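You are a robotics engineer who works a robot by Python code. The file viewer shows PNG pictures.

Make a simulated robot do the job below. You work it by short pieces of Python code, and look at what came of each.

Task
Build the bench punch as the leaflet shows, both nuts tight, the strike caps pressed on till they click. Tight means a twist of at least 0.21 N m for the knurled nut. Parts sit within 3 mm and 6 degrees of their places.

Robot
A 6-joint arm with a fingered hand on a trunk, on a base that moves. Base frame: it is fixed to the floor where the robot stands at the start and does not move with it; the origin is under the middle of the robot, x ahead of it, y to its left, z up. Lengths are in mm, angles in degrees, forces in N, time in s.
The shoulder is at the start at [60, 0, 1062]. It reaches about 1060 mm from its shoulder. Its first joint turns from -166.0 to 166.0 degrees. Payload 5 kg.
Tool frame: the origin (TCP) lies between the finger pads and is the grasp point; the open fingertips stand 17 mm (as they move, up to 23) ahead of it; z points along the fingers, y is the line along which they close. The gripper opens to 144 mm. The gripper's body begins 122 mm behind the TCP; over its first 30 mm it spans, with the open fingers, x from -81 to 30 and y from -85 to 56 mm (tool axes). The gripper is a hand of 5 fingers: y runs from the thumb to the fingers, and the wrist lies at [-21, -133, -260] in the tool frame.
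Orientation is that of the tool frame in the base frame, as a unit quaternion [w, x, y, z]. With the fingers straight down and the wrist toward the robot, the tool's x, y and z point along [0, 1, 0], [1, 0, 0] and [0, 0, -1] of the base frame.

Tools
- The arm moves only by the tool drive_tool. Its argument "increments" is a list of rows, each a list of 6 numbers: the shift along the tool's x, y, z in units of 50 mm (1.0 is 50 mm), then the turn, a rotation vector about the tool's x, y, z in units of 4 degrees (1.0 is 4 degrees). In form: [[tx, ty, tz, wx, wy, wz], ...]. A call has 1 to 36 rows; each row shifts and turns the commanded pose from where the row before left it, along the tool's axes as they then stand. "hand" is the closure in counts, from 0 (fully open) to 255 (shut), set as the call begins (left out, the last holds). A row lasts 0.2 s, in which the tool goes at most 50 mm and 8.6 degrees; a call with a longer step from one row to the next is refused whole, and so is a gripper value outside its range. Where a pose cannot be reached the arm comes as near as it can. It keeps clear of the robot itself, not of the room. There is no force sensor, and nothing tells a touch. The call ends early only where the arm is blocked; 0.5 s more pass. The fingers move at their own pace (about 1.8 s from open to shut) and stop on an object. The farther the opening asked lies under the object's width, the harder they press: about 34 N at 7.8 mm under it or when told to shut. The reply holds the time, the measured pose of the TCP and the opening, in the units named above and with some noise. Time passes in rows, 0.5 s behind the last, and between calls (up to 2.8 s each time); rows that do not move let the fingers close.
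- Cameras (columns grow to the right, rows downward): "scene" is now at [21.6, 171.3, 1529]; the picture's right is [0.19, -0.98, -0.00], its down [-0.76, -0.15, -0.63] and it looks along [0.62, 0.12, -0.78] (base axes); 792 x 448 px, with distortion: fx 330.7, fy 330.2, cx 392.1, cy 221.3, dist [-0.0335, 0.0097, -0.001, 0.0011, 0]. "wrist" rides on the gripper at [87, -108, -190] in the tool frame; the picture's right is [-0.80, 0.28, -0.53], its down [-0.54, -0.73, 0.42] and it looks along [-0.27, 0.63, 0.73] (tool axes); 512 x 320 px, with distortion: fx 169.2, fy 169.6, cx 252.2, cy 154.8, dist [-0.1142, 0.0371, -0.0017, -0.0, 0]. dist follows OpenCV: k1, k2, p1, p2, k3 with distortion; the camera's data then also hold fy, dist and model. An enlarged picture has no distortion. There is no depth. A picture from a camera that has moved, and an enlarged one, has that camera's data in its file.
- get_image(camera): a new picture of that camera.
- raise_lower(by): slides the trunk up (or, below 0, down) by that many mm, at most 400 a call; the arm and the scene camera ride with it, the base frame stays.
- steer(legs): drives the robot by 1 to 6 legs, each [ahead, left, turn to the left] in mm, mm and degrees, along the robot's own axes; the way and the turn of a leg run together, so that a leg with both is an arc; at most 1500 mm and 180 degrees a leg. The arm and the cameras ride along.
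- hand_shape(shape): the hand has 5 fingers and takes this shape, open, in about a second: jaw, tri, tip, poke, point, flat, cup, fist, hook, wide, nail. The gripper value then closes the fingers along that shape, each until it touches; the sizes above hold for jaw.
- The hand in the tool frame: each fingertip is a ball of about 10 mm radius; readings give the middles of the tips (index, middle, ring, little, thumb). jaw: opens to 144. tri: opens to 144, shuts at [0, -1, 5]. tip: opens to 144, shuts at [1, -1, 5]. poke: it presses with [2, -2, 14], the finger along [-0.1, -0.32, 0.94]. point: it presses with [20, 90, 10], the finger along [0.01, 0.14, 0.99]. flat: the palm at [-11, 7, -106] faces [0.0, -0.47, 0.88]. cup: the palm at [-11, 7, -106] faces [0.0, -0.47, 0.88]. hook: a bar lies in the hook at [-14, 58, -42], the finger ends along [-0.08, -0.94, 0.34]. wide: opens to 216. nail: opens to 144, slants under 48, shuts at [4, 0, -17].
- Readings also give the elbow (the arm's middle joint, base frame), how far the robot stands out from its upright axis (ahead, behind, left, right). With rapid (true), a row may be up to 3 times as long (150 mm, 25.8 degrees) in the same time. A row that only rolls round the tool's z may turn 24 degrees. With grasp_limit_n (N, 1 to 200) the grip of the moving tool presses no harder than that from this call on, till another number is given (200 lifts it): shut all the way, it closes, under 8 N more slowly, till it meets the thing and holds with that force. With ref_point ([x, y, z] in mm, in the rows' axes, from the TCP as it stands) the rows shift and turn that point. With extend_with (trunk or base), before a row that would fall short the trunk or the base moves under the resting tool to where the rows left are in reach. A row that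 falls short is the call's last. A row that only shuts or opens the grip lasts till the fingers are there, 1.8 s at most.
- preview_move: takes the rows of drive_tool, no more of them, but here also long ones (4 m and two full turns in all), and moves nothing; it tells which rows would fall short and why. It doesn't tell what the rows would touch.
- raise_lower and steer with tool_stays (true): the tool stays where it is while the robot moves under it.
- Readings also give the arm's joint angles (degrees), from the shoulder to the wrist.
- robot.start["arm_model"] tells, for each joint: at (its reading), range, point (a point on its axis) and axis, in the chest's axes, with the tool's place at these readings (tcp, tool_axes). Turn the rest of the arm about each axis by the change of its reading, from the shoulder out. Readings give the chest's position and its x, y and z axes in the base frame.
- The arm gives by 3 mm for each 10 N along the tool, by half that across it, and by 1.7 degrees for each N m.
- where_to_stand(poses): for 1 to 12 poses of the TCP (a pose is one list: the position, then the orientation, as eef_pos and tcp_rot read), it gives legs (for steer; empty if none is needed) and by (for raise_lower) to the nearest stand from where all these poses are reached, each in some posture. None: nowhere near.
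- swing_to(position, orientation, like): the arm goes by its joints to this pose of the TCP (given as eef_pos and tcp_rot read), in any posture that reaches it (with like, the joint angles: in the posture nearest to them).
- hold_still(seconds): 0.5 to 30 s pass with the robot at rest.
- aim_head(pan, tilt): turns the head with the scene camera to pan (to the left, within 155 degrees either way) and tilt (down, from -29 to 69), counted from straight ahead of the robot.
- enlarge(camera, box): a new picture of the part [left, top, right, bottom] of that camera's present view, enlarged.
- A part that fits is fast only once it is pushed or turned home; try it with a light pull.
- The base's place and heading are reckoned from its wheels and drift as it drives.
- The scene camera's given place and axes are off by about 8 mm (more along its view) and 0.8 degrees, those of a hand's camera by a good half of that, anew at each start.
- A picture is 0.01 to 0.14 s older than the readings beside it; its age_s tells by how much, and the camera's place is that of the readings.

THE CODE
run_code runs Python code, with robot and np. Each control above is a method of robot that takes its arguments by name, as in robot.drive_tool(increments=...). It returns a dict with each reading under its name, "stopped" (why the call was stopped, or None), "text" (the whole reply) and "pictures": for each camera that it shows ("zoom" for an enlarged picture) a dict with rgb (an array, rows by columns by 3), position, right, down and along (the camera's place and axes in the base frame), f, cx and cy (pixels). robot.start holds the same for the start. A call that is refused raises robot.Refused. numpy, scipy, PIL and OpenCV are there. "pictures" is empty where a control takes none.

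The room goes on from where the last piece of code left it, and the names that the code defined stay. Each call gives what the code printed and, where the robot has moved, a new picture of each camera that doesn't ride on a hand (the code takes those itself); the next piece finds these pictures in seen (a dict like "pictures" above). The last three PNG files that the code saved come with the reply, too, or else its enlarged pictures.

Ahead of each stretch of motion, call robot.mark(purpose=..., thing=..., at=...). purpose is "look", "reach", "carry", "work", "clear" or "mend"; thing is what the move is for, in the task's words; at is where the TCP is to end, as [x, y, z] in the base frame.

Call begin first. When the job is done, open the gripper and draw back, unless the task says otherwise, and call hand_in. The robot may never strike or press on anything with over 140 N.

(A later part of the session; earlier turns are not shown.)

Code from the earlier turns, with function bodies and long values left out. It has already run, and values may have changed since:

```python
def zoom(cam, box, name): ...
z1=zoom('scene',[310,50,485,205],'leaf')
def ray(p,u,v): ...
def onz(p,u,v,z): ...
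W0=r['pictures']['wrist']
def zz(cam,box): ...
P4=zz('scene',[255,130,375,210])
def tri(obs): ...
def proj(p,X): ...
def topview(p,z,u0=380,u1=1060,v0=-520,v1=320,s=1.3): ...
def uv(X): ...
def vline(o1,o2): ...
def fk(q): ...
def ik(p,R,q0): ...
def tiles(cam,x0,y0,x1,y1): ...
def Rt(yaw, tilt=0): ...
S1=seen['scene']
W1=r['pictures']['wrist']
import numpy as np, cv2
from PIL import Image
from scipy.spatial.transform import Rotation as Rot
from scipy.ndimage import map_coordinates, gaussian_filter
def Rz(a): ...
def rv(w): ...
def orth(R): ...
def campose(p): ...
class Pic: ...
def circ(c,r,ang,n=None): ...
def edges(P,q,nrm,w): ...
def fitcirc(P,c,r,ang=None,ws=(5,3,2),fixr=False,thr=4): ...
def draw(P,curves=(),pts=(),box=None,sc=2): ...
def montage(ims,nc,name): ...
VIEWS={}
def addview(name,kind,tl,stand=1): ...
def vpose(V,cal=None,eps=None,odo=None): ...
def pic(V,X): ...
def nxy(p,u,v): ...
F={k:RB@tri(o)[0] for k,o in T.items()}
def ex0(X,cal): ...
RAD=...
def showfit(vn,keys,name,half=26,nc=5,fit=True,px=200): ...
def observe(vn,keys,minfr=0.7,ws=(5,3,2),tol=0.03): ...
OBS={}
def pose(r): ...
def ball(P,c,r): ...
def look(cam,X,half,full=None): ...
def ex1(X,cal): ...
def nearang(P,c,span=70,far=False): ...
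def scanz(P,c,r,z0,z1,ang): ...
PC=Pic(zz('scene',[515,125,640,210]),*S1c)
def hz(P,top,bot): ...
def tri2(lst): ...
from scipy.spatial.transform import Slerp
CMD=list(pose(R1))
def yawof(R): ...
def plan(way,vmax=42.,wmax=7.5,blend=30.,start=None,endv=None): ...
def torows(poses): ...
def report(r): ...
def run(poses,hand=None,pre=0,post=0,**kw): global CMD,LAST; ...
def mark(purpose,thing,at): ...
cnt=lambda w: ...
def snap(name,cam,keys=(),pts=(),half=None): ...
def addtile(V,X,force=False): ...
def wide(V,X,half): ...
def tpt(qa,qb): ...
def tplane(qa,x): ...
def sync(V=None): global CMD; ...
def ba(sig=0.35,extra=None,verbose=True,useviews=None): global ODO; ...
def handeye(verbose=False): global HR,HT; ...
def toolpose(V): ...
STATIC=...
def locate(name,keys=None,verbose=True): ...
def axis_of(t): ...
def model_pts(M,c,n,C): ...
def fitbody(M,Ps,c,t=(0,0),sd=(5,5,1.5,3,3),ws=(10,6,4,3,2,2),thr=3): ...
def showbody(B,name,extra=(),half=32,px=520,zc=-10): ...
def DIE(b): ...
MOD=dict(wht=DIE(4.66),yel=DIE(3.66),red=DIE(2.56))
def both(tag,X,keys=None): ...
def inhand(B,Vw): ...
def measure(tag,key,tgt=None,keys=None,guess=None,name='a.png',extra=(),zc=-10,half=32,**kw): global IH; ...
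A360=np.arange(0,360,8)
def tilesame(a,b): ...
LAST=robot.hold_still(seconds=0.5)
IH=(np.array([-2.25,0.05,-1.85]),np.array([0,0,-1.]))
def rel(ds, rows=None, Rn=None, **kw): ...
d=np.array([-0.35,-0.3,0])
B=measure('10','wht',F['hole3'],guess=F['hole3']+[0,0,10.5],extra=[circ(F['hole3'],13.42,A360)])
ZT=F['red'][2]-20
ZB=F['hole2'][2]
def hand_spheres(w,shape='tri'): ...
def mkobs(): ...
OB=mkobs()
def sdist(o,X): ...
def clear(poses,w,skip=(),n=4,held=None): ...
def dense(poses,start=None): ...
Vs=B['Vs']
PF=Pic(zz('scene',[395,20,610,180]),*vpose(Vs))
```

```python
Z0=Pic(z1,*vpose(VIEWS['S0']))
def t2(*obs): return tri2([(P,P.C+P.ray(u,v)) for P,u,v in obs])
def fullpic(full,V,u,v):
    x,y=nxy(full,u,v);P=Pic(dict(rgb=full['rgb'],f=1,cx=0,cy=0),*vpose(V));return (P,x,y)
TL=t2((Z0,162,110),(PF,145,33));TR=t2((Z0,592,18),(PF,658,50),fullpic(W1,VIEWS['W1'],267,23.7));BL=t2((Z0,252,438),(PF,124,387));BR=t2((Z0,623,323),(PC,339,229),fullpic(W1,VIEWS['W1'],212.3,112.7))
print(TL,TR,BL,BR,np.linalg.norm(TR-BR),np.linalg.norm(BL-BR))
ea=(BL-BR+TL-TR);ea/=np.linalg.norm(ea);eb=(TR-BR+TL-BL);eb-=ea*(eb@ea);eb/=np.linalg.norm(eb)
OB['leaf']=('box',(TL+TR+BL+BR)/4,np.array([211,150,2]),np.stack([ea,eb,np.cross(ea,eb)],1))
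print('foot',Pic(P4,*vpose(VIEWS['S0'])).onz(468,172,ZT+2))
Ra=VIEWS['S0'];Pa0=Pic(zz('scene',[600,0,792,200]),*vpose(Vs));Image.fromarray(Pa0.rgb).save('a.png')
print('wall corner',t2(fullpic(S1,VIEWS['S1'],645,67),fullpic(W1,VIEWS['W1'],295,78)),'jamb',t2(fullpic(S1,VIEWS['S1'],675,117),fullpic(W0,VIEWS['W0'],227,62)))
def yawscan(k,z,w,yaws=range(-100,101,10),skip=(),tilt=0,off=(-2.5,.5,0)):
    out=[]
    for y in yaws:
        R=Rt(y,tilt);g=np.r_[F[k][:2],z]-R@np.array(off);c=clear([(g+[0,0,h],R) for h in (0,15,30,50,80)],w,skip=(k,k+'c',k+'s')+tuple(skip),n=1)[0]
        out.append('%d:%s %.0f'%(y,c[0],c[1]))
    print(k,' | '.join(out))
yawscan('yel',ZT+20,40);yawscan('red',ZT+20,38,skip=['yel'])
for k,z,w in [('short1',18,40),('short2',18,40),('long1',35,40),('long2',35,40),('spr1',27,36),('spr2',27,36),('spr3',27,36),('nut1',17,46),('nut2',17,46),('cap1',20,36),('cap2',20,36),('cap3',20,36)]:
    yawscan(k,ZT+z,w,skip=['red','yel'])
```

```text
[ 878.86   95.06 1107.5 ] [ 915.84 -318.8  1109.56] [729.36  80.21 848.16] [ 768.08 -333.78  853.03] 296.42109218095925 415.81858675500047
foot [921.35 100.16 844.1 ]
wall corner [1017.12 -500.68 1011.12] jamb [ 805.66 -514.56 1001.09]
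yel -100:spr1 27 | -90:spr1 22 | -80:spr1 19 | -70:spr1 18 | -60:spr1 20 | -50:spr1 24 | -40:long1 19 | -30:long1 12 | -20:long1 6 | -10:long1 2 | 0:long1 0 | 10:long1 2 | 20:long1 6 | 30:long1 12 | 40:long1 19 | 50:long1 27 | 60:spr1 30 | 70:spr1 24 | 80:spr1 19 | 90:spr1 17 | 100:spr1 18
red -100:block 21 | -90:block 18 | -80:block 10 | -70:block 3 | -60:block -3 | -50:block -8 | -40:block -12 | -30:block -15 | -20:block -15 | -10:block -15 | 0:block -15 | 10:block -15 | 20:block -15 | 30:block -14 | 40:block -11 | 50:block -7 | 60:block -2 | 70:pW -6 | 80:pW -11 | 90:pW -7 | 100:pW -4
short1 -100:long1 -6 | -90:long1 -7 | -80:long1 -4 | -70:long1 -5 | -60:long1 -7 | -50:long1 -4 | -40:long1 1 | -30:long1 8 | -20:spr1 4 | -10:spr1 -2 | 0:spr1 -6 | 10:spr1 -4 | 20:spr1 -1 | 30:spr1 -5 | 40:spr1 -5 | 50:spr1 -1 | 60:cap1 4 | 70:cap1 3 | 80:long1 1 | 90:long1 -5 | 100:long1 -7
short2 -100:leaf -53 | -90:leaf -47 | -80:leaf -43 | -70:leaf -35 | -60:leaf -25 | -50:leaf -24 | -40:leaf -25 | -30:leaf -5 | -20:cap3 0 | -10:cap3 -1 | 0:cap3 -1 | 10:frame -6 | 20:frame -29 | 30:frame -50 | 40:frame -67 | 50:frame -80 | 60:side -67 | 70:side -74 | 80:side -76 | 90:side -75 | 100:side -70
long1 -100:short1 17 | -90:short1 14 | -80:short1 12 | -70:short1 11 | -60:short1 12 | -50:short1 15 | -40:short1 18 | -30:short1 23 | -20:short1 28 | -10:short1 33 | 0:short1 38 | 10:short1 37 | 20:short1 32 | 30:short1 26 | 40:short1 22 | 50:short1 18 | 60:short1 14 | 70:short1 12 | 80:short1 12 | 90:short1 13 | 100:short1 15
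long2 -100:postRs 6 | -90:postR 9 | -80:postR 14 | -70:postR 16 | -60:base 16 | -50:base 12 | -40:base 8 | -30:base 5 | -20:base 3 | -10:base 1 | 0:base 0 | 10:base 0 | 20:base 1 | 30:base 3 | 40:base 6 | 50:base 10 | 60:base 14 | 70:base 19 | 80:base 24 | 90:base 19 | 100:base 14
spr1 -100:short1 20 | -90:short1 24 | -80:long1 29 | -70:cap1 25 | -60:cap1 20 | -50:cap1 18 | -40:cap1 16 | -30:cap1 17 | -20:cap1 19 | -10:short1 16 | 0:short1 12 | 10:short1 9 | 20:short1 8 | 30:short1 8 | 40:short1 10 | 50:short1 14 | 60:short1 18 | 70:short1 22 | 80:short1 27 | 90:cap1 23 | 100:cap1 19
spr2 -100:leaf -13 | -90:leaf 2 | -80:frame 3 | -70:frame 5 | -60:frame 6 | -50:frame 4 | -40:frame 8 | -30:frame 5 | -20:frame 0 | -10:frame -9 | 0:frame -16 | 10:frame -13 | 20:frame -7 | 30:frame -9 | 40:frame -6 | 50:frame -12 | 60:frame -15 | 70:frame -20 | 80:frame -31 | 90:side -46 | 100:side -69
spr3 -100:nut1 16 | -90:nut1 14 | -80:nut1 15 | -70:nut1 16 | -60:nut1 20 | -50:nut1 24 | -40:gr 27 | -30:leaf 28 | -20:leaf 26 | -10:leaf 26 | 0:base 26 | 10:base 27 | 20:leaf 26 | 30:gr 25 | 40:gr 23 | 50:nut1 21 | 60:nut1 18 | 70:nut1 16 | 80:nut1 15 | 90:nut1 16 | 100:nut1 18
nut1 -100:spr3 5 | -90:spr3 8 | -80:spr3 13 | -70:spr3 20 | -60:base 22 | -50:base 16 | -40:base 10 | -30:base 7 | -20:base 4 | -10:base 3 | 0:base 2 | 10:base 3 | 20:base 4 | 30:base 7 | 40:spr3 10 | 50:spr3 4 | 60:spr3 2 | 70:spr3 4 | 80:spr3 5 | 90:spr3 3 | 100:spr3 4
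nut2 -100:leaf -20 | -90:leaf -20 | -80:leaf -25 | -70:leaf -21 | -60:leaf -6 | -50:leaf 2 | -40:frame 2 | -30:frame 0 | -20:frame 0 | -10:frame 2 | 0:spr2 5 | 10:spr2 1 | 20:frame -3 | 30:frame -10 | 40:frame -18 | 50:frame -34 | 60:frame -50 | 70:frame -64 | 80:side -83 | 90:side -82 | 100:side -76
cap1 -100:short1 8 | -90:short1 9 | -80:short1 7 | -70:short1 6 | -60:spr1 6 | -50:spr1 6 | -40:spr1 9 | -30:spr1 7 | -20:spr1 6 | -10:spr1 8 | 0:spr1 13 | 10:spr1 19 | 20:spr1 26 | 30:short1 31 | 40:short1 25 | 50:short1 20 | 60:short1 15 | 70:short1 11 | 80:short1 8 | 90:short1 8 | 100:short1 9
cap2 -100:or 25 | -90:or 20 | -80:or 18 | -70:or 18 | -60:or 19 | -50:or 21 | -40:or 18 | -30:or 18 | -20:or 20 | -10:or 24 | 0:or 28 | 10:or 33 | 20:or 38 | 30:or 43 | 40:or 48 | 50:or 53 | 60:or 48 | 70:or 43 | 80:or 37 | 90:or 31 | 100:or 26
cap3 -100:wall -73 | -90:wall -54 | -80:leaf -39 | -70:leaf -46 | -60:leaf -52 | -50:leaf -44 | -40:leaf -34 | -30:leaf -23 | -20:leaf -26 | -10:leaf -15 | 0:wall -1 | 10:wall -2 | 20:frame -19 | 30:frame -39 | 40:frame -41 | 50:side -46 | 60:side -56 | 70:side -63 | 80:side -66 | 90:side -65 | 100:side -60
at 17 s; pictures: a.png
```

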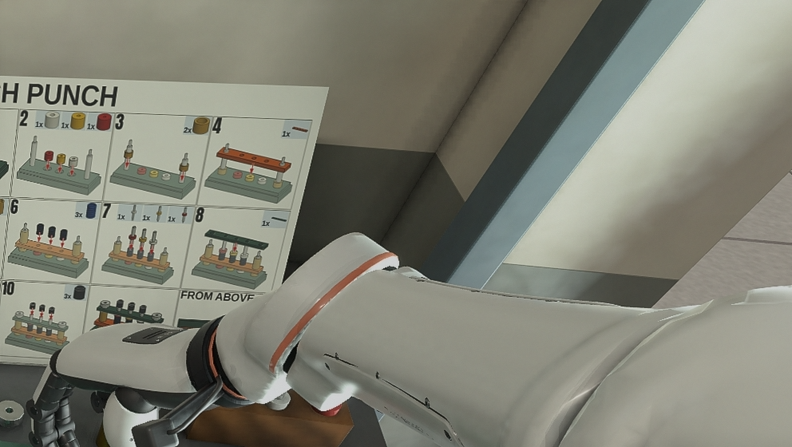

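```python
def drop(name):
    for k in [k for k in OBS if k[0]==name]: del OBS[k]
def soft(V,a=0.6):
    global CMD
    p,R=toolpose(V);CMD=[CMD[0]+a*(p-CMD[0]),Rot.from_rotvec(a*Rot.from_matrix(R@CMD[1].T).as_rotvec()).as_matrix()@CMD[1]]
def check(ps,w,skip=(),held=None):
    print(len(ps),'rows; clearance',clear(dense(ps),w,skip,held=held),'|',robot.preview_move(increments=torows(ps))['text'].split('\n')[0])
def gpose(k,z,yaw,tilt=0,off=(-2.8,0.3,0)):
    R=Rt(yaw,tilt);return np.r_[F[k][:2],z]-R@np.array(off),R
for n in ('W9','W10','S9'): drop(n)
VIEWS['W8']['contact']=False
STATIC.remove('yel')
g,R=gpose('yel',F['yel'][2]-0.2,30);p=CMD[0]
ps=plan([(np.r_[p[:2],995],None),(np.r_[g[:2]+[0,40],975],R),(g+[0,0,50],R),(g,R)],blend=28)
check(ps,43,skip=['yel','whtIn','base'])
```

```text
12 rows; clearance [('postRs', 10.8), ('long1', 11.5), ('postR', 11.5), ('red', 28.8)] | every row is in reach
at 17 s; pictures: scene
```

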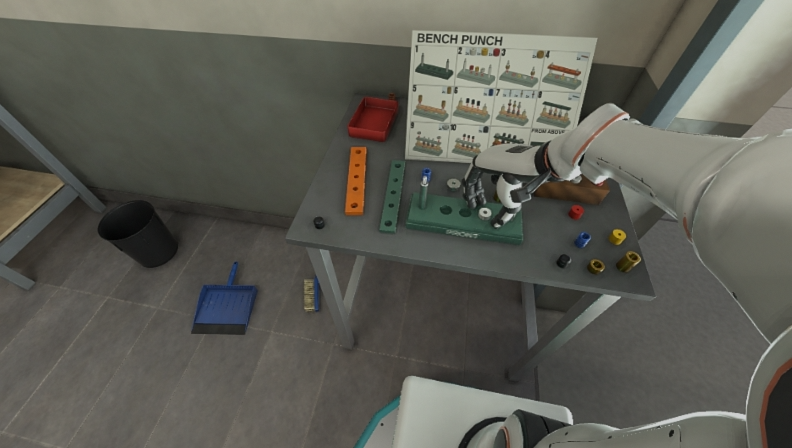

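```python
STATIC+=['whtIn'];RAD['whtIn']=13.04
mark('reach','yellow die',g)
run(ps,post=2)
B=measure('11','yel',guess=F['yel'])
```

```text
t 19.7 tcp [ 559.47 -409.93  860.4 ] yaw 29.8 err [-0.23  1.52 -1.51] [-0.    0.16 -0.17] width 37.7 stopped None q [39.7, 9.7, 0.0, 112.1, 27.9, 62.1, -112.1]
   tips [[12.5, 28.7, 4.4], [-12.0, 28.3, 5.8], [-35.0, -9.7, -78.5], [-52.2, -12.3, -88.0], [0.0, -31.3, 4.0]]
W11 eps [ 0.27  0.47 -0.11  0.02 -0.07  0.01] {'red': 0.4, 'long1': 0.1, 'long2': 0.2, 'short1': 0.3, 'hole2': 0.1, 'nut1': 0.1, 'whtIn': 1.3}
S11 eps [-0.12  0.1  -0.1   0.   -0.01  0.  ] {'red': 0.0, 'long1': 0.1, 'long2': 0.2, 'short1': 0.1, 'hole1': 0.1, 'hole2': 0.1, 'nut1': 0.1, 'postR': 0.1, 'postL': 0.1, 'pY': 0.1, 'pW': 0.0, 'pR': 0.0, 'or0': 0.2, 'or4': 0.1, 'gr0': 0.1, 'gr4': 0.1, 'whtIn': 0.1}
tool [ 559.14 -410.56  861.8 ] vs cmd [-0.56  0.89 -0.11] | top [ 561.44 -413.84  862.11] tilt [0.02 0.28] inl [0.97, 0.98] sd [0.04 0.02 0.05 0.12 0.11] | in hand [-3.99  0.38 -0.32]
at 20 s; pictures: scene, a.png
```

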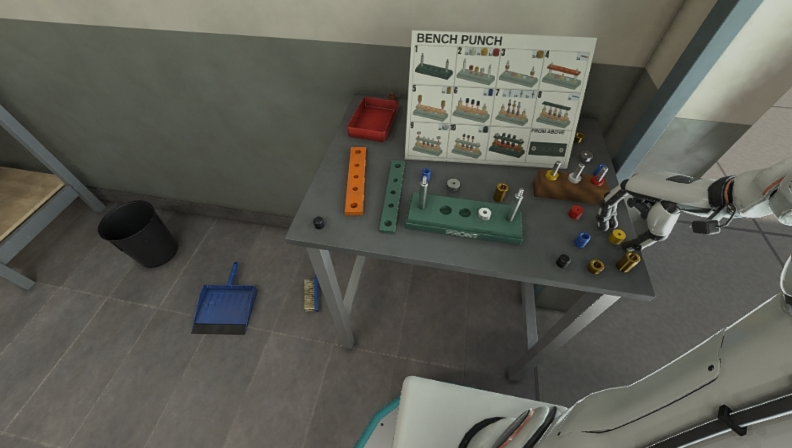

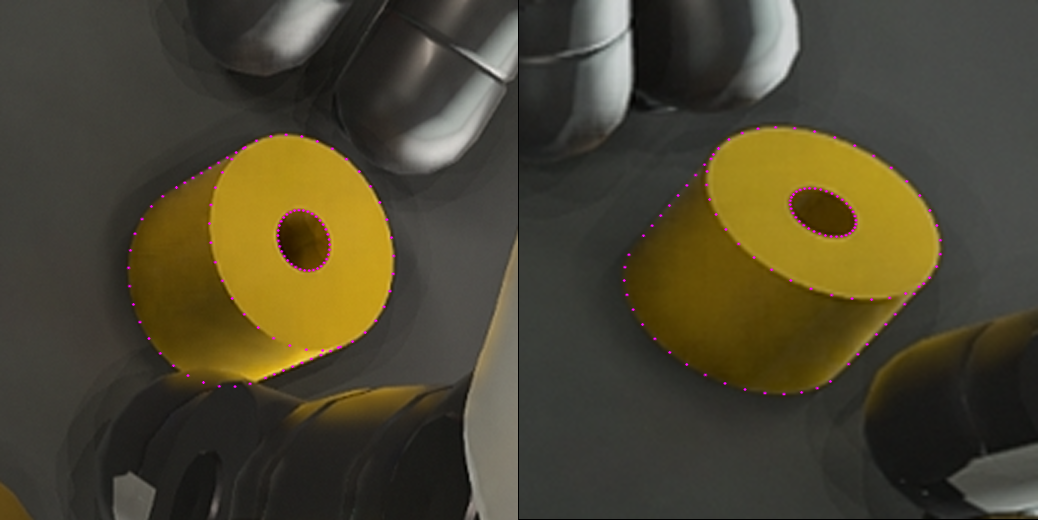

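```python
OFF=np.array([-1.4,0.6,0])
def grip(B,force=10,zt=None,wait=4,off=None):
    # centre on the measured part while the fingers close; returns the rows' poses
    global IH
    off=OFF if off is None else off
    soft(B['Vw'],1.0);p,R=CMD;d=IH[0]-off;d[2]=0 if zt is None else IH[0][2]-zt
    q=p+R@d;IH=(IH[0]-d,IH[1])
    return [(q,R)]*(1+wait)
ps0=grip(B);p=ps0[-1][0]
R=Rt(15);g=F['hole2']+[0,0,24]-R@IH[0]
ps=plan([(p+[0,0,50],None),(p+[0,110,140],Rt(25)),(np.r_[g[:2],1000],R),(g,R)],blend=30,start=ps0[-1])
held=lambda r,h:np.array([np.r_[IH[0]+[0,0,z],r] for z in np.linspace(r*.5,h-r*.5,3)])
check(ps,16,skip=['yel','base'],held=held(13,20))
mark('reach','yellow die',p);run(ps0,hand=255,grasp_limit_n=10)
assert 10<LAST['width']<22
mark('carry','yellow die',g);run(ps,post=2)
del OB['yel']
B=measure('12','yel',F['hole2'],extra=[circ(F['hole2'],13.42,A360)])
```

```text
13 rows; clearance [('postRs', 12.8), ('whtIn', 16.0), ('long1', 19.2), ('postR', 28.1)] | every row is in reach
t 21.2 tcp [ 560.66 -411.72  859.7 ] yaw 29.8 err [ 0.43  1.2  -2.1 ] [-0.05  0.01  0.21] width 16.4 stopped None q [39.8, 10.1, 0.0, 111.6, 27.8, 62.3, -112.1]
   tips [[12.3, 17.6, 5.1], [-11.7, 17.8, 5.5], [-35.1, -10.2, -79.4], [-50.9, -10.4, -89.3], [-0.2, -21.1, 3.9]]
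t 24.3 tcp [548.15 -83.49 894.9 ] yaw 15.2 err [-0.29  0.52 -0.57] [0.   0.   0.25] width 16.7 stopped None q [-9.6, -13.5, 0.0, 131.9, 0.5, 28.9, -18.8]
   tips [[12.0, 17.6, 4.9], [-13.3, 16.3, 4.8], [-35.4, -6.2, -92.3], [-52.0, -7.5, -99.7], [0.7, -19.8, 3.6]]
W12 eps [ 1.    1.09  0.16 -0.02  0.06 -0.  ] {'red': 0.2, 'hole1': 0.4, 'nut1': 0.2, 'postL': 0.3, 'or0': 0.1, 'or4': 0.3, 'gr0': 0.3, 'gr4': 0.2}
S12 eps [-0.01 -0.03 -0.07  0.01  0.    0.01] {'long1': 0.2, 'short1': 0.1, 'hole1': 0.1, 'postR': 0.3, 'postL': 0.2, 'or0': 0.0, 'or4': 0.1, 'gr0': 0.1, 'gr4': 0.1, 'whtIn': 0.2}
tool [548.05 -82.94 895.81] vs cmd [-0.4   1.08  0.34] | top [550.95 -84.27 896.91] tilt [ 0.5  -0.51] inl [0.76, 0.5] sd [0.09 0.04 0.13 0.17 0.13] | in hand [-2.05  2.46 -1.1 ]
bottom - target [1.4  1.12 5.12]  top - target [ 1.57  0.95 25.12]
at 24 s; pictures: scene, a.png
```

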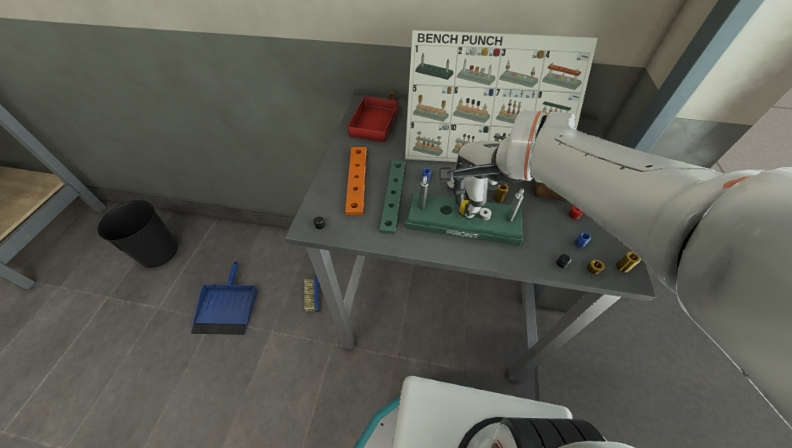

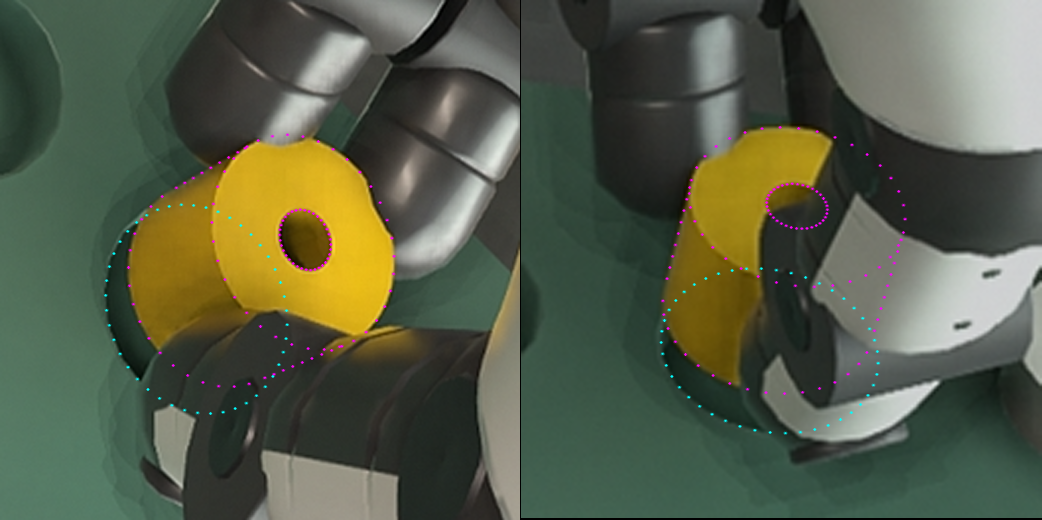

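```python
d=F['hole2']-B['bot'];dl=d*[1,1,0]
mark('carry','yellow die',CMD[0]+d-[0,0,3])
rel([dl+[0,0,-2],d+[0,0,1.5],d+[0,0,-0.5],d+[0,0,-3]],post=2)
B=measure('13','yel',F['hole2'],extra=[circ(F['hole2'],13.42,A360)])
```

```text
t 25.6 tcp [547.52 -84.85 886.2 ] yaw 15.2 err [ 0.47  0.28 -1.15] [-0.07  0.09  0.25] width 16.7 stopped None q [-9.5, -13.1, 0.0, 132.6, 1.3, 27.7, -19.1]
   tips [[12.0, 17.6, 4.9], [-13.3, 16.3, 4.8], [-35.4, -6.2, -92.3], [-52.0, -7.5, -99.7], [0.7, -19.8, 3.6]]
W13 eps [-0.71  1.73 -0.88 -0.01 -0.03  0.  ] {'red': 0.2, 'hole1': 0.3, 'nut1': 0.4, 'postL': 0.2, 'or0': 0.2, 'or4': 0.1, 'gr0': 0.1, 'gr4': 0.5}
S13 eps [0.05 0.06 0.06 0.   0.01 0.01] {'short1': 0.0, 'hole1': 0.1, 'postL': 0.1, 'or0': 0.0, 'or4': 0.1, 'gr0': 0.1, 'gr4': 0.1}
tool [547.05 -84.6  888.11] vs cmd [0.01 0.54 0.76] | top [549.73 -85.89 889.47] tilt [ 0.46 -0.32] inl [0.69, 0.48] sd [0.11 0.04 0.15 0.21 0.15] | in hand [-1.96  2.24 -1.36]
bottom - target [ 0.19 -0.57 -2.32]  top - target [ 0.35 -0.68 17.68]
at 26 s; pictures: scene, a.png
```

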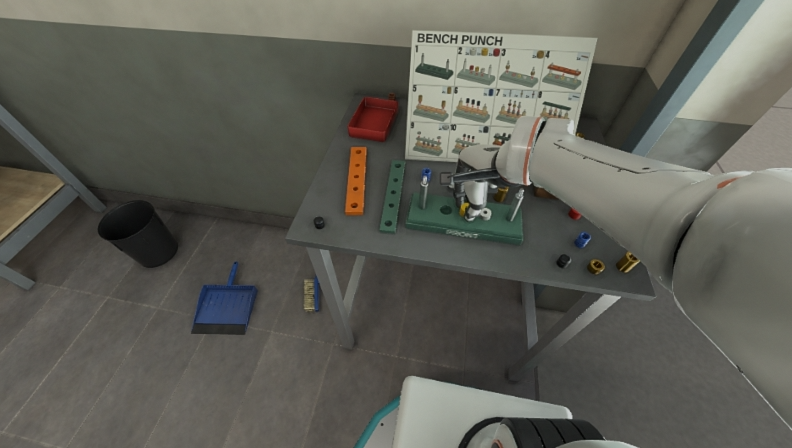

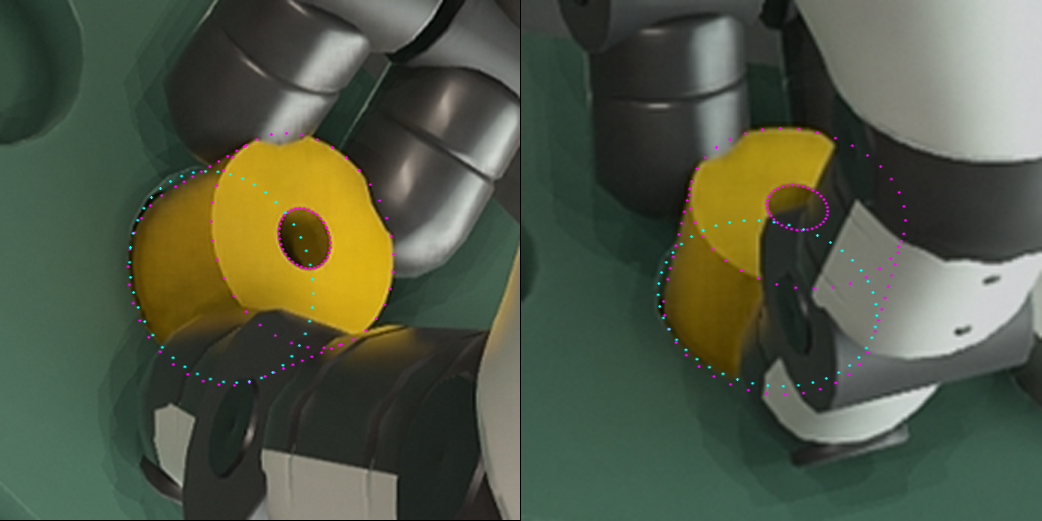

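```python
OB['yelIn']=('cyl',F['hole2'][:2].copy(),13,ZT,ZB+10.5)
STATIC.remove('red')
g,R=gpose('red',F['red'][2]-0.2,-80,off=OFF);p=CMD[0]
ps=plan([(np.r_[p[:2],992],Rt(8)),(np.r_[g[:2]+[-25,35],985],Rt(-65)),(g+[0,0,60],R),(g,R)],blend=28,wmax=7.8)
check(ps,38,skip=['red','yelIn','base'])
```

```text
17 rows; clearance [('postRs', 10.7), ('block', 11.2), ('pRc', 20.6), ('whtIn', 21.8)] | every row is in reach
at 26 s; pictures: scene
```

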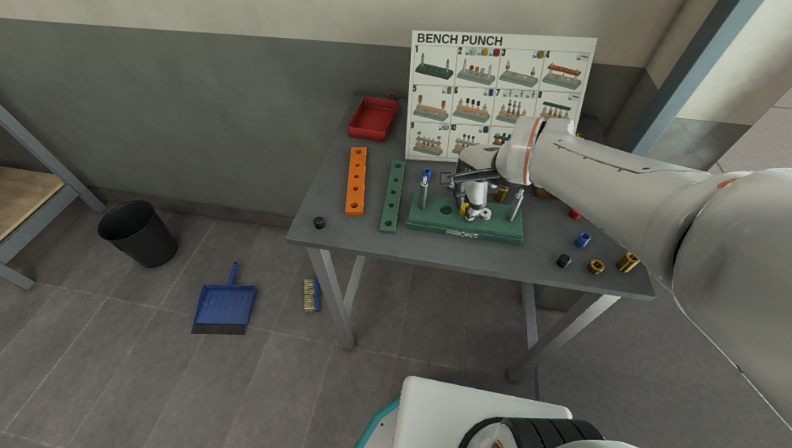

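```python
mark('clear','yellow die',CMD[0]);rel([[0,0,0.7]]*3,hand=cnt(38))
mark('reach','red die',g);run(ps,post=2)
B=measure('14','red',guess=F['red'])
Vs=B['Vs'];addtile(Vs,F['hole2']);P=pic(Vs,F['hole2']);print('yellow',fitbody(MOD['yel'],[P],F['hole2']+[0,0,10.5],sd=(.5,.5,2,1,1))['c']-F['hole2'])
Image.fromarray(P.rgb).save('b.png')
```

```text
t 27.5 tcp [545.32 -84.91 887.3 ] yaw 15.2 err [-1.72  0.23 -0.75] [0.   0.   0.25] width 35.4 stopped None q [-9.5, -13.2, 0.0, 132.8, 1.3, 27.5, -18.9]
   tips [[12.2, 24.8, 5.3], [-12.9, 24.9, 4.1], [-35.5, -10.0, -83.0], [-51.0, -10.9, -91.0], [0.5, -21.4, 2.8]]
t 31.7 tcp [ 619.59 -332.83  860.2 ] yaw -79.8 err [ 1.37  2.04 -1.7 ] [ 0.21 -0.15  0.2 ] width 38.3 stopped None q [1.5, 11.3, 0.0, 110.1, -62.3, 68.6, 83.1]
   tips [[12.3, 29.3, 5.9], [-11.7, 28.8, 5.4], [-35.0, -9.9, -79.4], [-51.7, -12.1, -86.7], [0.7, -30.6, 4.3]]
W14 too few features ['pR']
S14 eps [-0.09 -0.06 -0.08  0.   -0.    0.01] {'long1': 0.0, 'long2': 0.1, 'short1': 0.1, 'hole1': 0.1, 'nut1': 0.2, 'postR': 0.1, 'postL': 0.1, 'pY': 0.1, 'or0': 0.0, 'or4': 0.1, 'gr0': 0.1, 'gr4': 0.0, 'whtIn': 0.0}
tool [ 619.63 -333.26  860.72] vs cmd [ 1.41  1.61 -1.18] | top [ 614.62 -333.53  864.06] tilt [-1.52  2.91] inl [0.56, 0.28] sd [0.02 0.04 0.05 0.19 0.21] | in hand [-4.97 -0.63 -3.35]
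yellow [-0.04  0.09 10.31]
at 32 s; pictures: scene, a.png, b.png
```

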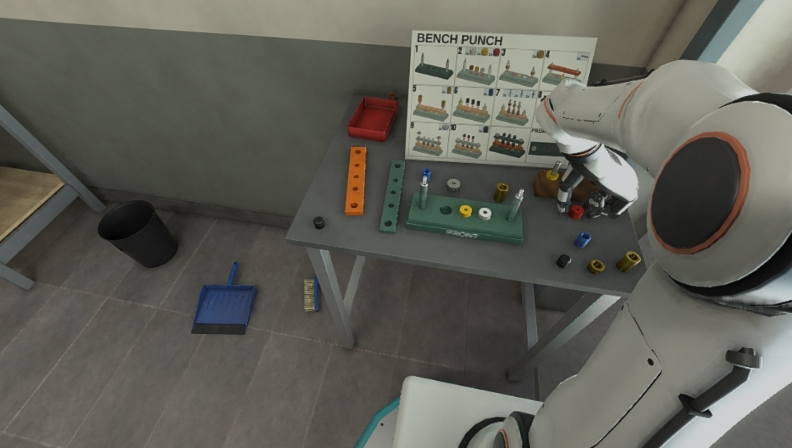

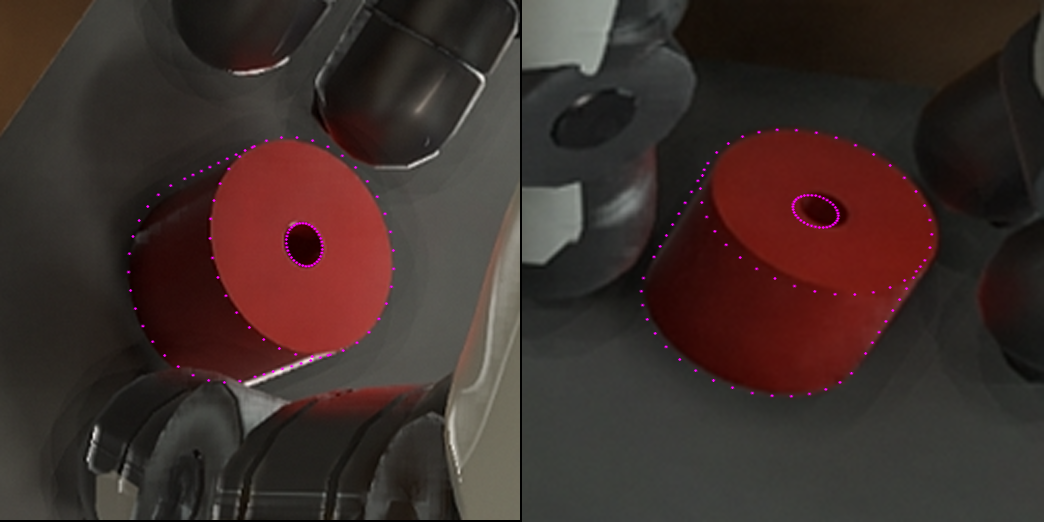

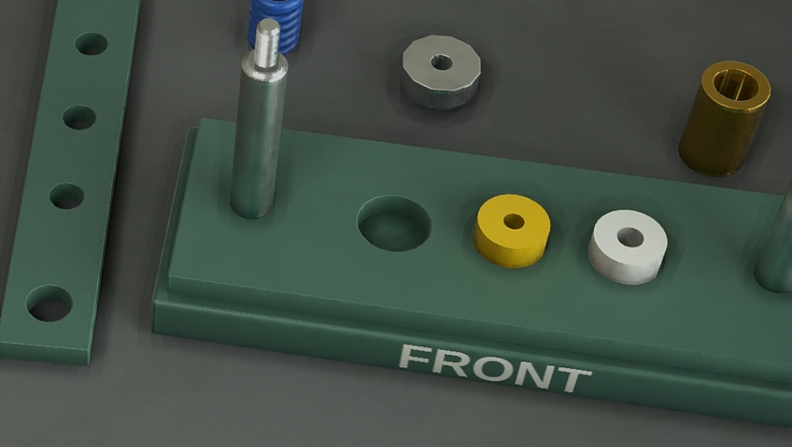

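```python
Vw=B['Vw'];Image.fromarray(Vw['full']['rgb']).resize((1280,800),Image.BICUBIC).save('b.png')
for k in ('spr2','nut2','short2','cap3','red'): addtile(Vw,F[k])
o=showfit('W14',['red','pY','pW','pR','spr2','nut2','short2','cap3','long1','short1','long2','postR'],'a.png',fit=False)
```

```text
at 32 s; pictures: b.png, a.png
```

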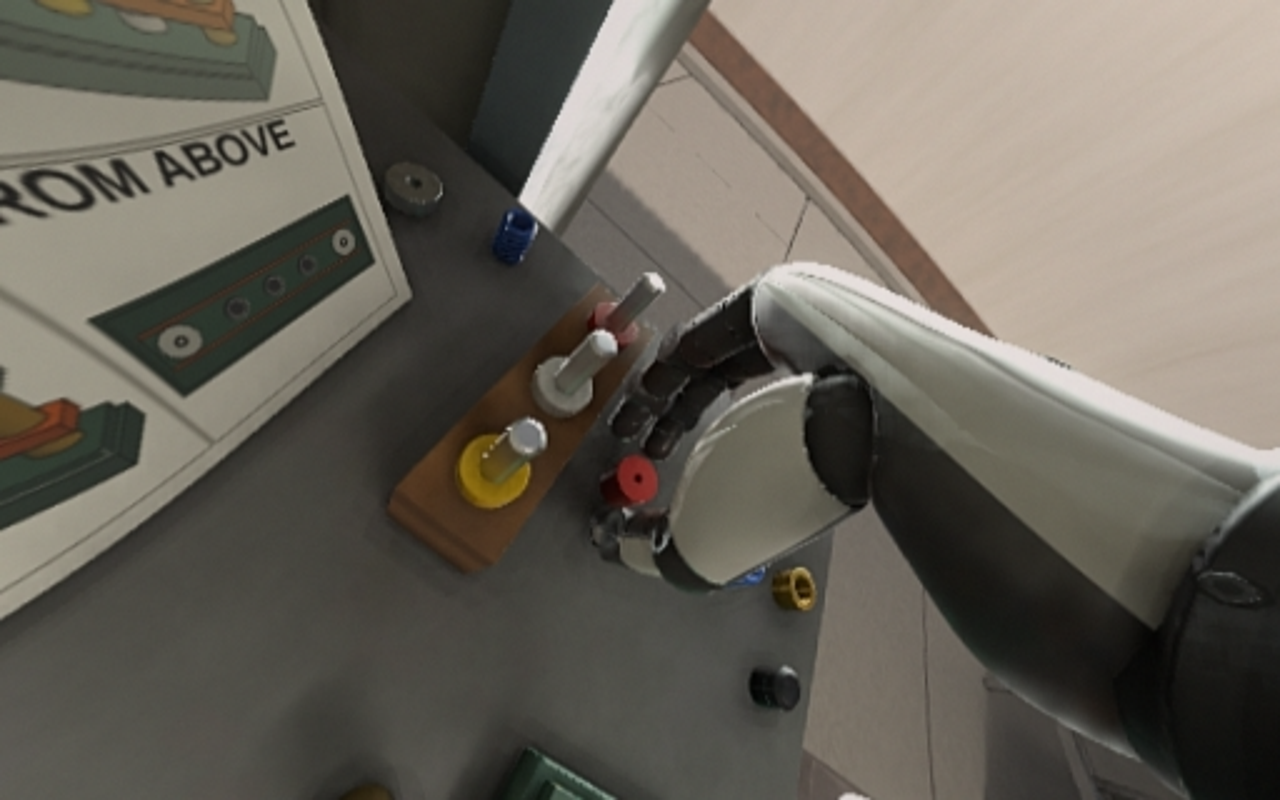

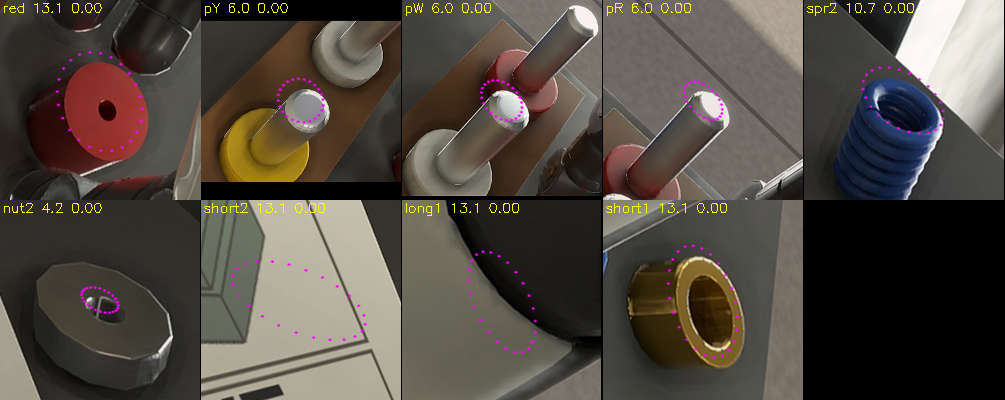

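```python
def coarse(name,keys,rng=4,step=.5):
    V=VIEWS[name];tot=0;g=np.arange(-rng,rng+.01,step);C,R=vpose(V)
    sc=np.zeros((len(g),len(g)))
    for k in keys:
        P=pic(V,F[k])
        if P.margin<15: continue
        G=gaussian_filter(sum(np.hypot(*np.gradient(ch))**2 for ch in P.g())**.5,1.5);X=circ(F[k],RAD[k],np.arange(0,360,10.));s=np.zeros_like(sc)
        for i,a in enumerate(g):
            for j,b in enumerate(g):
                q=P.proj(X-R[:,0]*a-R[:,1]*b);s[i,j]=np.sqrt(map_coordinates(G,[q[:,1],q[:,0]],order=1)).mean()
        sc+=(s-s.mean())/(s.std()+1e-6)
    i,j=np.unravel_index(sc.argmax(),sc.shape);V['eps'][:3]+=R[:,0]*g[i]+R[:,1]*g[j];return g[i],g[j]
ks=['red','pY','pW','pR','short1']
print(coarse('W14',ks));print(observe('W14',ks,ws=(6,4,3,2),minfr=.55,tol=.05))
for n in ('S8','S10','S12','S13','W13'): drop(n)
ba(0.25);handeye(True)
print(observe('W14',ks,ws=(4,3,2),minfr=.55,tol=.05));o=showfit('W14',['red','pY','pW','pR','spr2','nut2','short1'],'a.png',fit=False)
```

```text
(np.float64(-2.0), np.float64(-2.5))
[('red', np.float64(13.01), 0.96), ('pY', np.float64(5.98), 0.97), ('pW', np.float64(6.0), 0.93), ('pR', np.float64(6.01), 0.74), ('short1', np.float64(13.01), 0.99)]
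cost 47.2 {'scene': array([-0.43, -3.3 ,  5.79, -0.38, -0.46, -0.07]), 'wrist': array([-0.71,  0.6 , -2.13,  0.03, -0.06, -0.24])} sd [1.68 1.36 2.3  0.07 0.06 0.09]
  S0 [ 0.34 -0.09  0.15 -0.01  0.02  0.01] 19 med 0.10 {}
  W0 [-0.3   0.09 -0.43 -0.06 -0.    0.01] 14 med 0.18 {'hole1': 0.65, 'hole2': 0.73}
  S1 [-0.08  0.12 -0.11  0.01 -0.01 -0.01] 18 med 0.10 {}
  W1 [-0.52 -0.2   0.13  0.03 -0.02  0.01] 14 med 0.11 {}
  W2 [-0.09  0.7  -0.63  0.04  0.15 -0.1 ] 12 med 0.18 {}
  S2 [ 0.08  0.06  0.12  0.    0.01 -0.01] 15 med 0.09 {}
  W3b [-0.09 -1.14  0.15 -0.01 -0.01  0.03] 11 med 0.14 {}
  W4 [-0.15 -0.98  0.35 -0.03 -0.04  0.02] 10 med 0.15 {}
  S4 [-0.08 -0.07 -0.06  0.   -0.01  0.  ] 17 med 0.12 {}
  W7 [ 0.24  0.25  0.16  0.02 -0.06  0.02] 8 med 0.14 {}
  S7 [ 0.01 -0.22 -0.03  0.01  0.01  0.01] 12 med 0.11 {}
  W8 [-0.44  0.56  0.35  0.    0.04  0.02] 7 med 0.11 {}
  W11 [ 0.55  0.39 -0.02  0.02 -0.07 -0.  ] 7 med 0.13 {}
  S11 [-0.1   0.1  -0.04 -0.   -0.01 -0.  ] 17 med 0.08 {}
  W12 [ 0.38  0.46  0.05 -0.01  0.05 -0.  ] 8 med 0.15 {}
  W14 [ 0.35  0.02 -0.1   0.02  0.01  0.01] 5 med 0.03 {}
  S14 [-0.08 -0.06 -0.04  0.    0.    0.01] 13 med 0.09 {}
[[  88.38 -109.31 -189.95]
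 [  87.36 -108.73 -189.18]
 [  87.62 -108.8  -189.18]
 [  88.12 -109.98 -190.53]
 [  87.51 -109.66 -190.23]
 [  87.81 -109.2  -191.22]
 [  88.42 -109.87 -190.37]
 [  88.26 -108.76 -190.11]]
[('red', np.float64(12.99), 0.96), ('pY', np.float64(5.96), 0.97), ('pW', np.float64(5.98), 0.93), ('pR', np.float64(5.99), 0.73), ('short1', np.float64(13.0), 0.99)]
at 32 s; pictures: a.png
```

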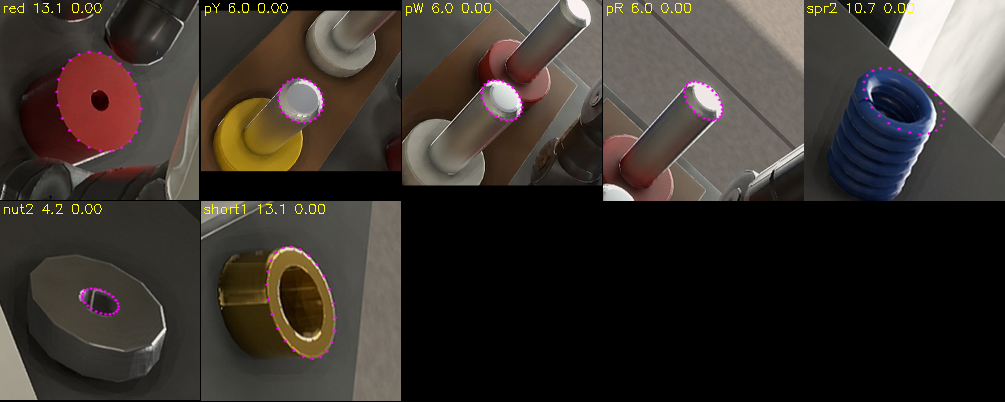

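```python
def refresh():
    global ZT,ZB
    ZB=F['hole2'][2];ZT=ZB-29.9
    N=mkobs()
    for k in OB:
        if k in N: OB[k]=N[k]
refresh();OFF=np.array([0,0.8,0])
def remeasure(B,key,guess,name='a.png',extra=(),**kw):
    global IH
    Vw,Vs=B['Vw'],B['Vs'];Ps=[Pic(Vw['tiles'][0],*vpose(Vw)),Pic(Vs['tiles'][0],*vpose(Vs))]
    Bx=fitbody(MOD[key],Ps,guess,**kw);Bx.update(Vw=Vw,Vs=Vs,bot=Bx['c']-Bx['n']*MOD[key]['h']);IH=inhand(Bx,Vw);showbody(Bx,name,extra)
    print('top',Bx['c'],'tilt',Bx['t'],Bx['inl'],'in hand',IH[0]);return Bx
B=remeasure(B,'red',F['red'])
ps0=grip(B,zt=-0.5);p=ps0[-1][0];print(p-CMD[0])
R=Rt(-10);g=F['hole1']+[0,0,24]-R@IH[0]
ps=plan([(p+[0,0,40],None),(p+[-25,50,140],Rt(-62)),(np.r_[g[:2],1000],Rt(-14)),(g,R)],blend=30,start=ps0[-1],wmax=7.8)
check(ps,16,skip=['red','base'],held=held(13,20))
```

```text
top [ 616.18 -334.16  862.72] tilt [-0.07 -0.01] [0.86, 0.95] in hand [-4.1   0.07 -2.55]
[-4.17 -0.02  2.04]
14 rows; clearance [('yelIn', 8.4), ('block', 10.1), ('postRs', 19.0), ('pRc', 19.0)] | every row is in reach
at 32 s; pictures: scene, a.png
```

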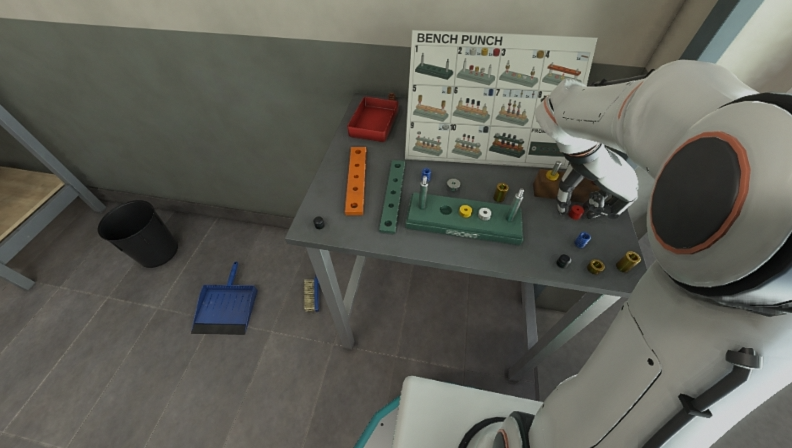

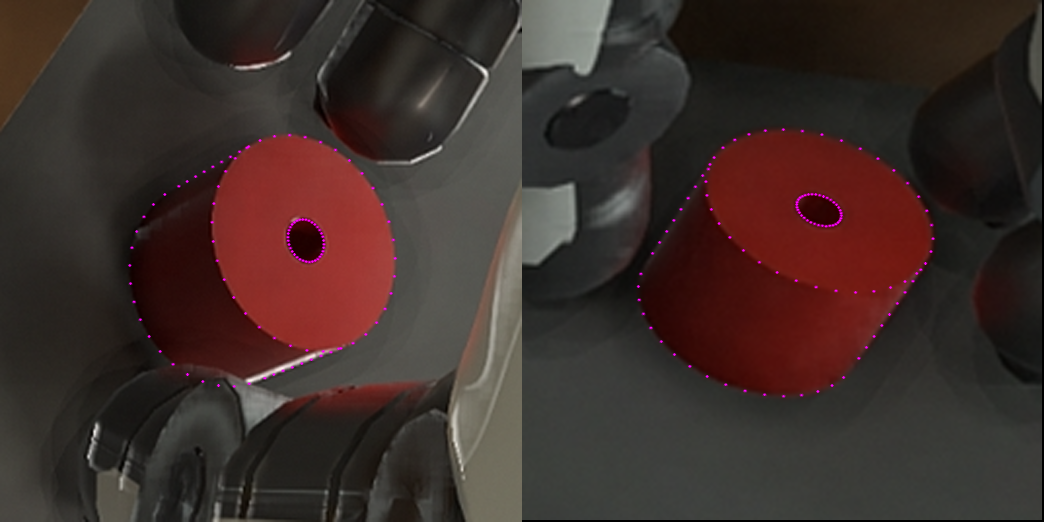

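```python
mark('reach','red die',p);run(ps0,hand=255,grasp_limit_n=10)
assert 10<LAST['width']<22
mark('carry','red die',g);run(ps,post=2)
del OB['red']
F['yelIn']=F['hole2']+[-0.04,0.09,10.3];RAD['yelIn']=13.02
STATIC.remove('hole2');STATIC.remove('hole3');STATIC.remove('hole1')
B=measure('15','red',F['hole1'],extra=[circ(F['hole1'],13.42,A360)])
```

```text
t 33.2 tcp [ 615.02 -335.34  861.8 ] yaw -79.8 err [-1.02 -1.97 -0.42] [-0.02  0.   -0.1 ] width 16.9 stopped None q [1.6, 10.6, 0.0, 110.7, -62.3, 68.7, 82.9]
   tips [[13.2, 17.4, 4.8], [-13.2, 16.6, 4.7], [-35.2, -9.7, -82.0], [-51.1, -11.3, -90.9], [-0.1, -20.0, 4.4]]
t 36.8 tcp [545.16 -43.55 895.6 ] yaw -10.1 err [-1.83 -1.7  -0.2 ] [ 0.05  0.15 -0.15] width 15.1 stopped None q [-25.9, -10.5, 0.0, 128.9, -47.7, 42.2, 50.7]
   tips [[13.5, 17.6, 6.4], [-12.2, 15.7, 4.5], [-35.7, -6.0, -92.7], [-52.1, -7.2, -99.7], [-0.1, -20.0, 4.4]]
W15 eps [-0.36  0.06  0.71  0.03  0.01 -0.03] {'long1': 0.2, 'short1': 0.1, 'nut1': 0.2, 'postL': 0.3, 'or0': 0.1, 'or4': 0.3, 'gr0': 0.2, 'gr4': 0.5}
S15 eps [-0.04 -0.1   0.05  0.    0.    0.  ] {'postL': 0.0, 'or0': 0.0, 'or4': 0.0, 'gr0': 0.0, 'gr4': 0.1, 'whtIn': 0.1}
tool [545.73 -42.5  895.22] vs cmd [-1.26 -0.65 -0.58] | top [547.67 -42.72 895.29] tilt [1.58 1.6 ] inl [0.61, 0.29] sd [0.05 0.04 0.09 0.22 0.14] | in hand [ 0.13  1.95 -0.07]
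bottom - target [-0.66 -1.29  3.01]  top - target [-0.11 -0.73 22.99]
at 37 s; pictures: scene, a.png
```

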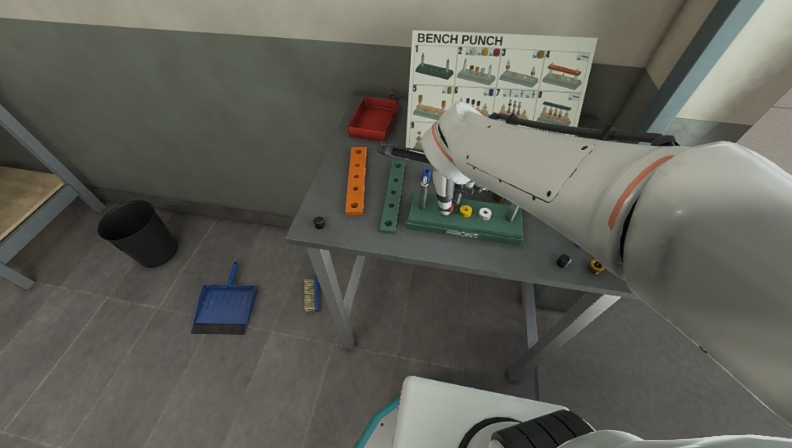

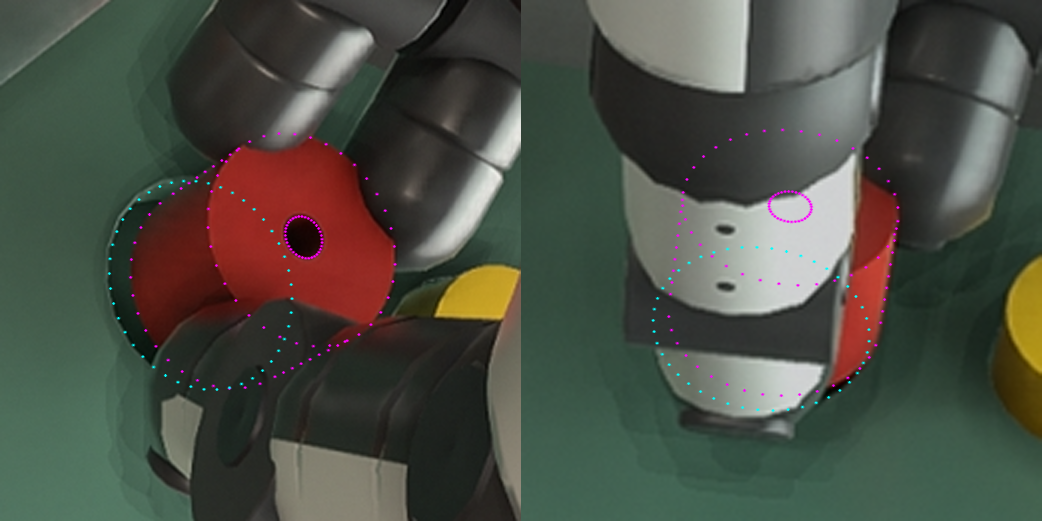

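```python
Pw=B['Ps'][0]
Bx=fitbody(MOD['red'],[Pw],B['c'],t=B['t'],sd=(3,3,1.0,3,3),ws=(4,3,2,2));bot=Bx['c']-20*Bx['n']
print(Bx['c'],Bx['t'],Bx['inl'],Bx['sd'],'bot',bot-F['hole1'],inhand(Bx,B['Vw'])[0])
an=np.arange(-0,360,3.);q=Pw.proj(circ(F['hole1'],13.42,an))
c,r,e,fr,E=fitcirc(Pw,F['hole1'],13.42,ang=np.arange(40,165,3),fixr=True,ws=(4,3,2));print(c-F['hole1'],e,fr)
showbody(Bx,'a.png',[circ(c,13.42,np.arange(40,165,5))],px=800,half=24)
```

```text
[547.65 -42.71 895.33] [1.51 1.6 ] [0.62] [0.14 0.15 0.3  0.22 0.16] bot [-0.65 -1.28  3.05] [ 0.14  1.93 -0.12]
[-0.03  0.15  0.  ] 0.1853064549855521 0.8571428571428571
at 37 s; pictures: a.png
```

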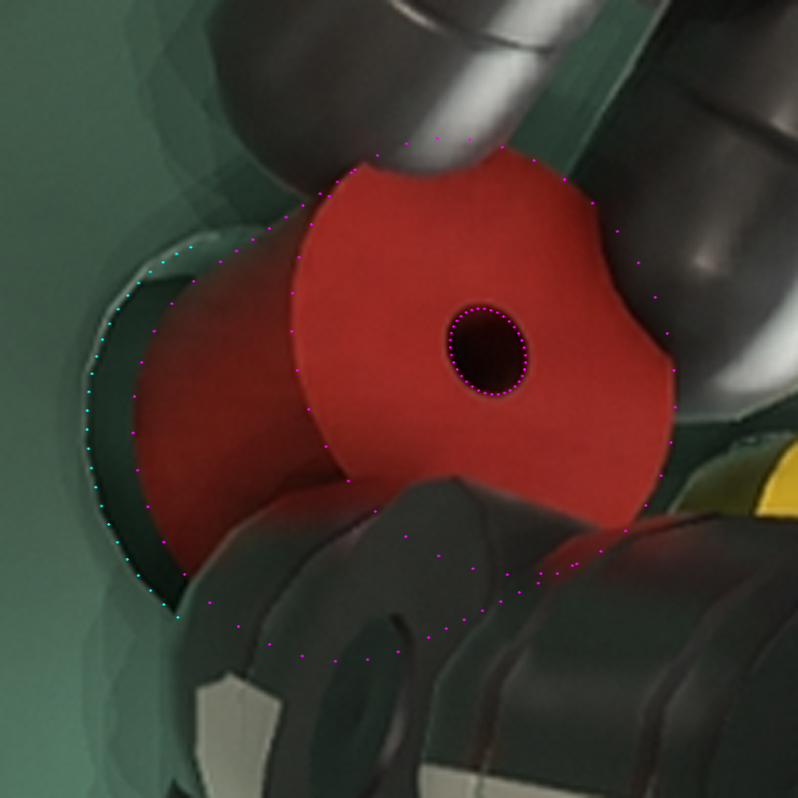

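```python
def align(bot,n,tgt,dzs,level=True,**kw):
    # move the held part's bottom point onto the target axis, through the heights dzs above the target
    p,R=CMD;w=np.cross(n,[0,0,1.]);Q=Rot.from_rotvec(w).as_matrix() if level else np.eye(3)
    return run([(np.array(tgt)+[0,0,dz]+Q@(p-bot),Q@R) for dz in dzs],**kw)
mark('carry','red die',CMD[0]+F['hole1']-bot-[0,0,3])
align(bot,Bx['n'],F['hole1']+[-0.03,0.15,0],[2.2,1.2,-0.7,-3],post=2)
B=measure('16','red',F['hole1'],extra=[circ(F['hole1'],13.42,A360)])
```

```text
t 38.0 tcp [546.01 -42.42 890.7 ] yaw -10.2 err [-1.06 -1.42  0.93] [ 0.02  0.26 -0.14] width 15.3 stopped None q [-25.6, -11.3, 0.0, 130.9, -48.6, 38.6, 54.5]
   tips [[13.0, 15.9, 6.3], [-12.2, 15.7, 4.5], [-35.7, -6.0, -92.7], [-52.1, -7.2, -99.7], [-0.1, -20.0, 4.4]]
W16 eps [-0.21 -0.33  0.15  0.02  0.02 -0.  ] {'long1': 0.4, 'short1': 0.1, 'nut1': 0.2, 'or0': 0.3, 'or4': 0.2, 'gr0': 0.2, 'gr4': 0.4}
S16 eps [ 0.   -0.16  0.21  0.01  0.01  0.  ] {'postL': 0.1, 'or0': 0.1, 'or4': 0.1, 'gr0': 0.1, 'gr4': 0.1, 'whtIn': 0.2}
tool [546.35 -41.05 891.08] vs cmd [-0.72 -0.05  1.31] | top [547.9  -41.39 891.7 ] tilt [-2.65 -0.52] inl [0.56, 0.31] sd [0.05 0.04 0.09 0.23 0.17] | in hand [-0.04  1.6  -0.59]
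bottom - target [ 1.05  0.78 -0.58]  top - target [ 0.12  0.6  19.4 ]
at 38 s; pictures: scene, a.png
```

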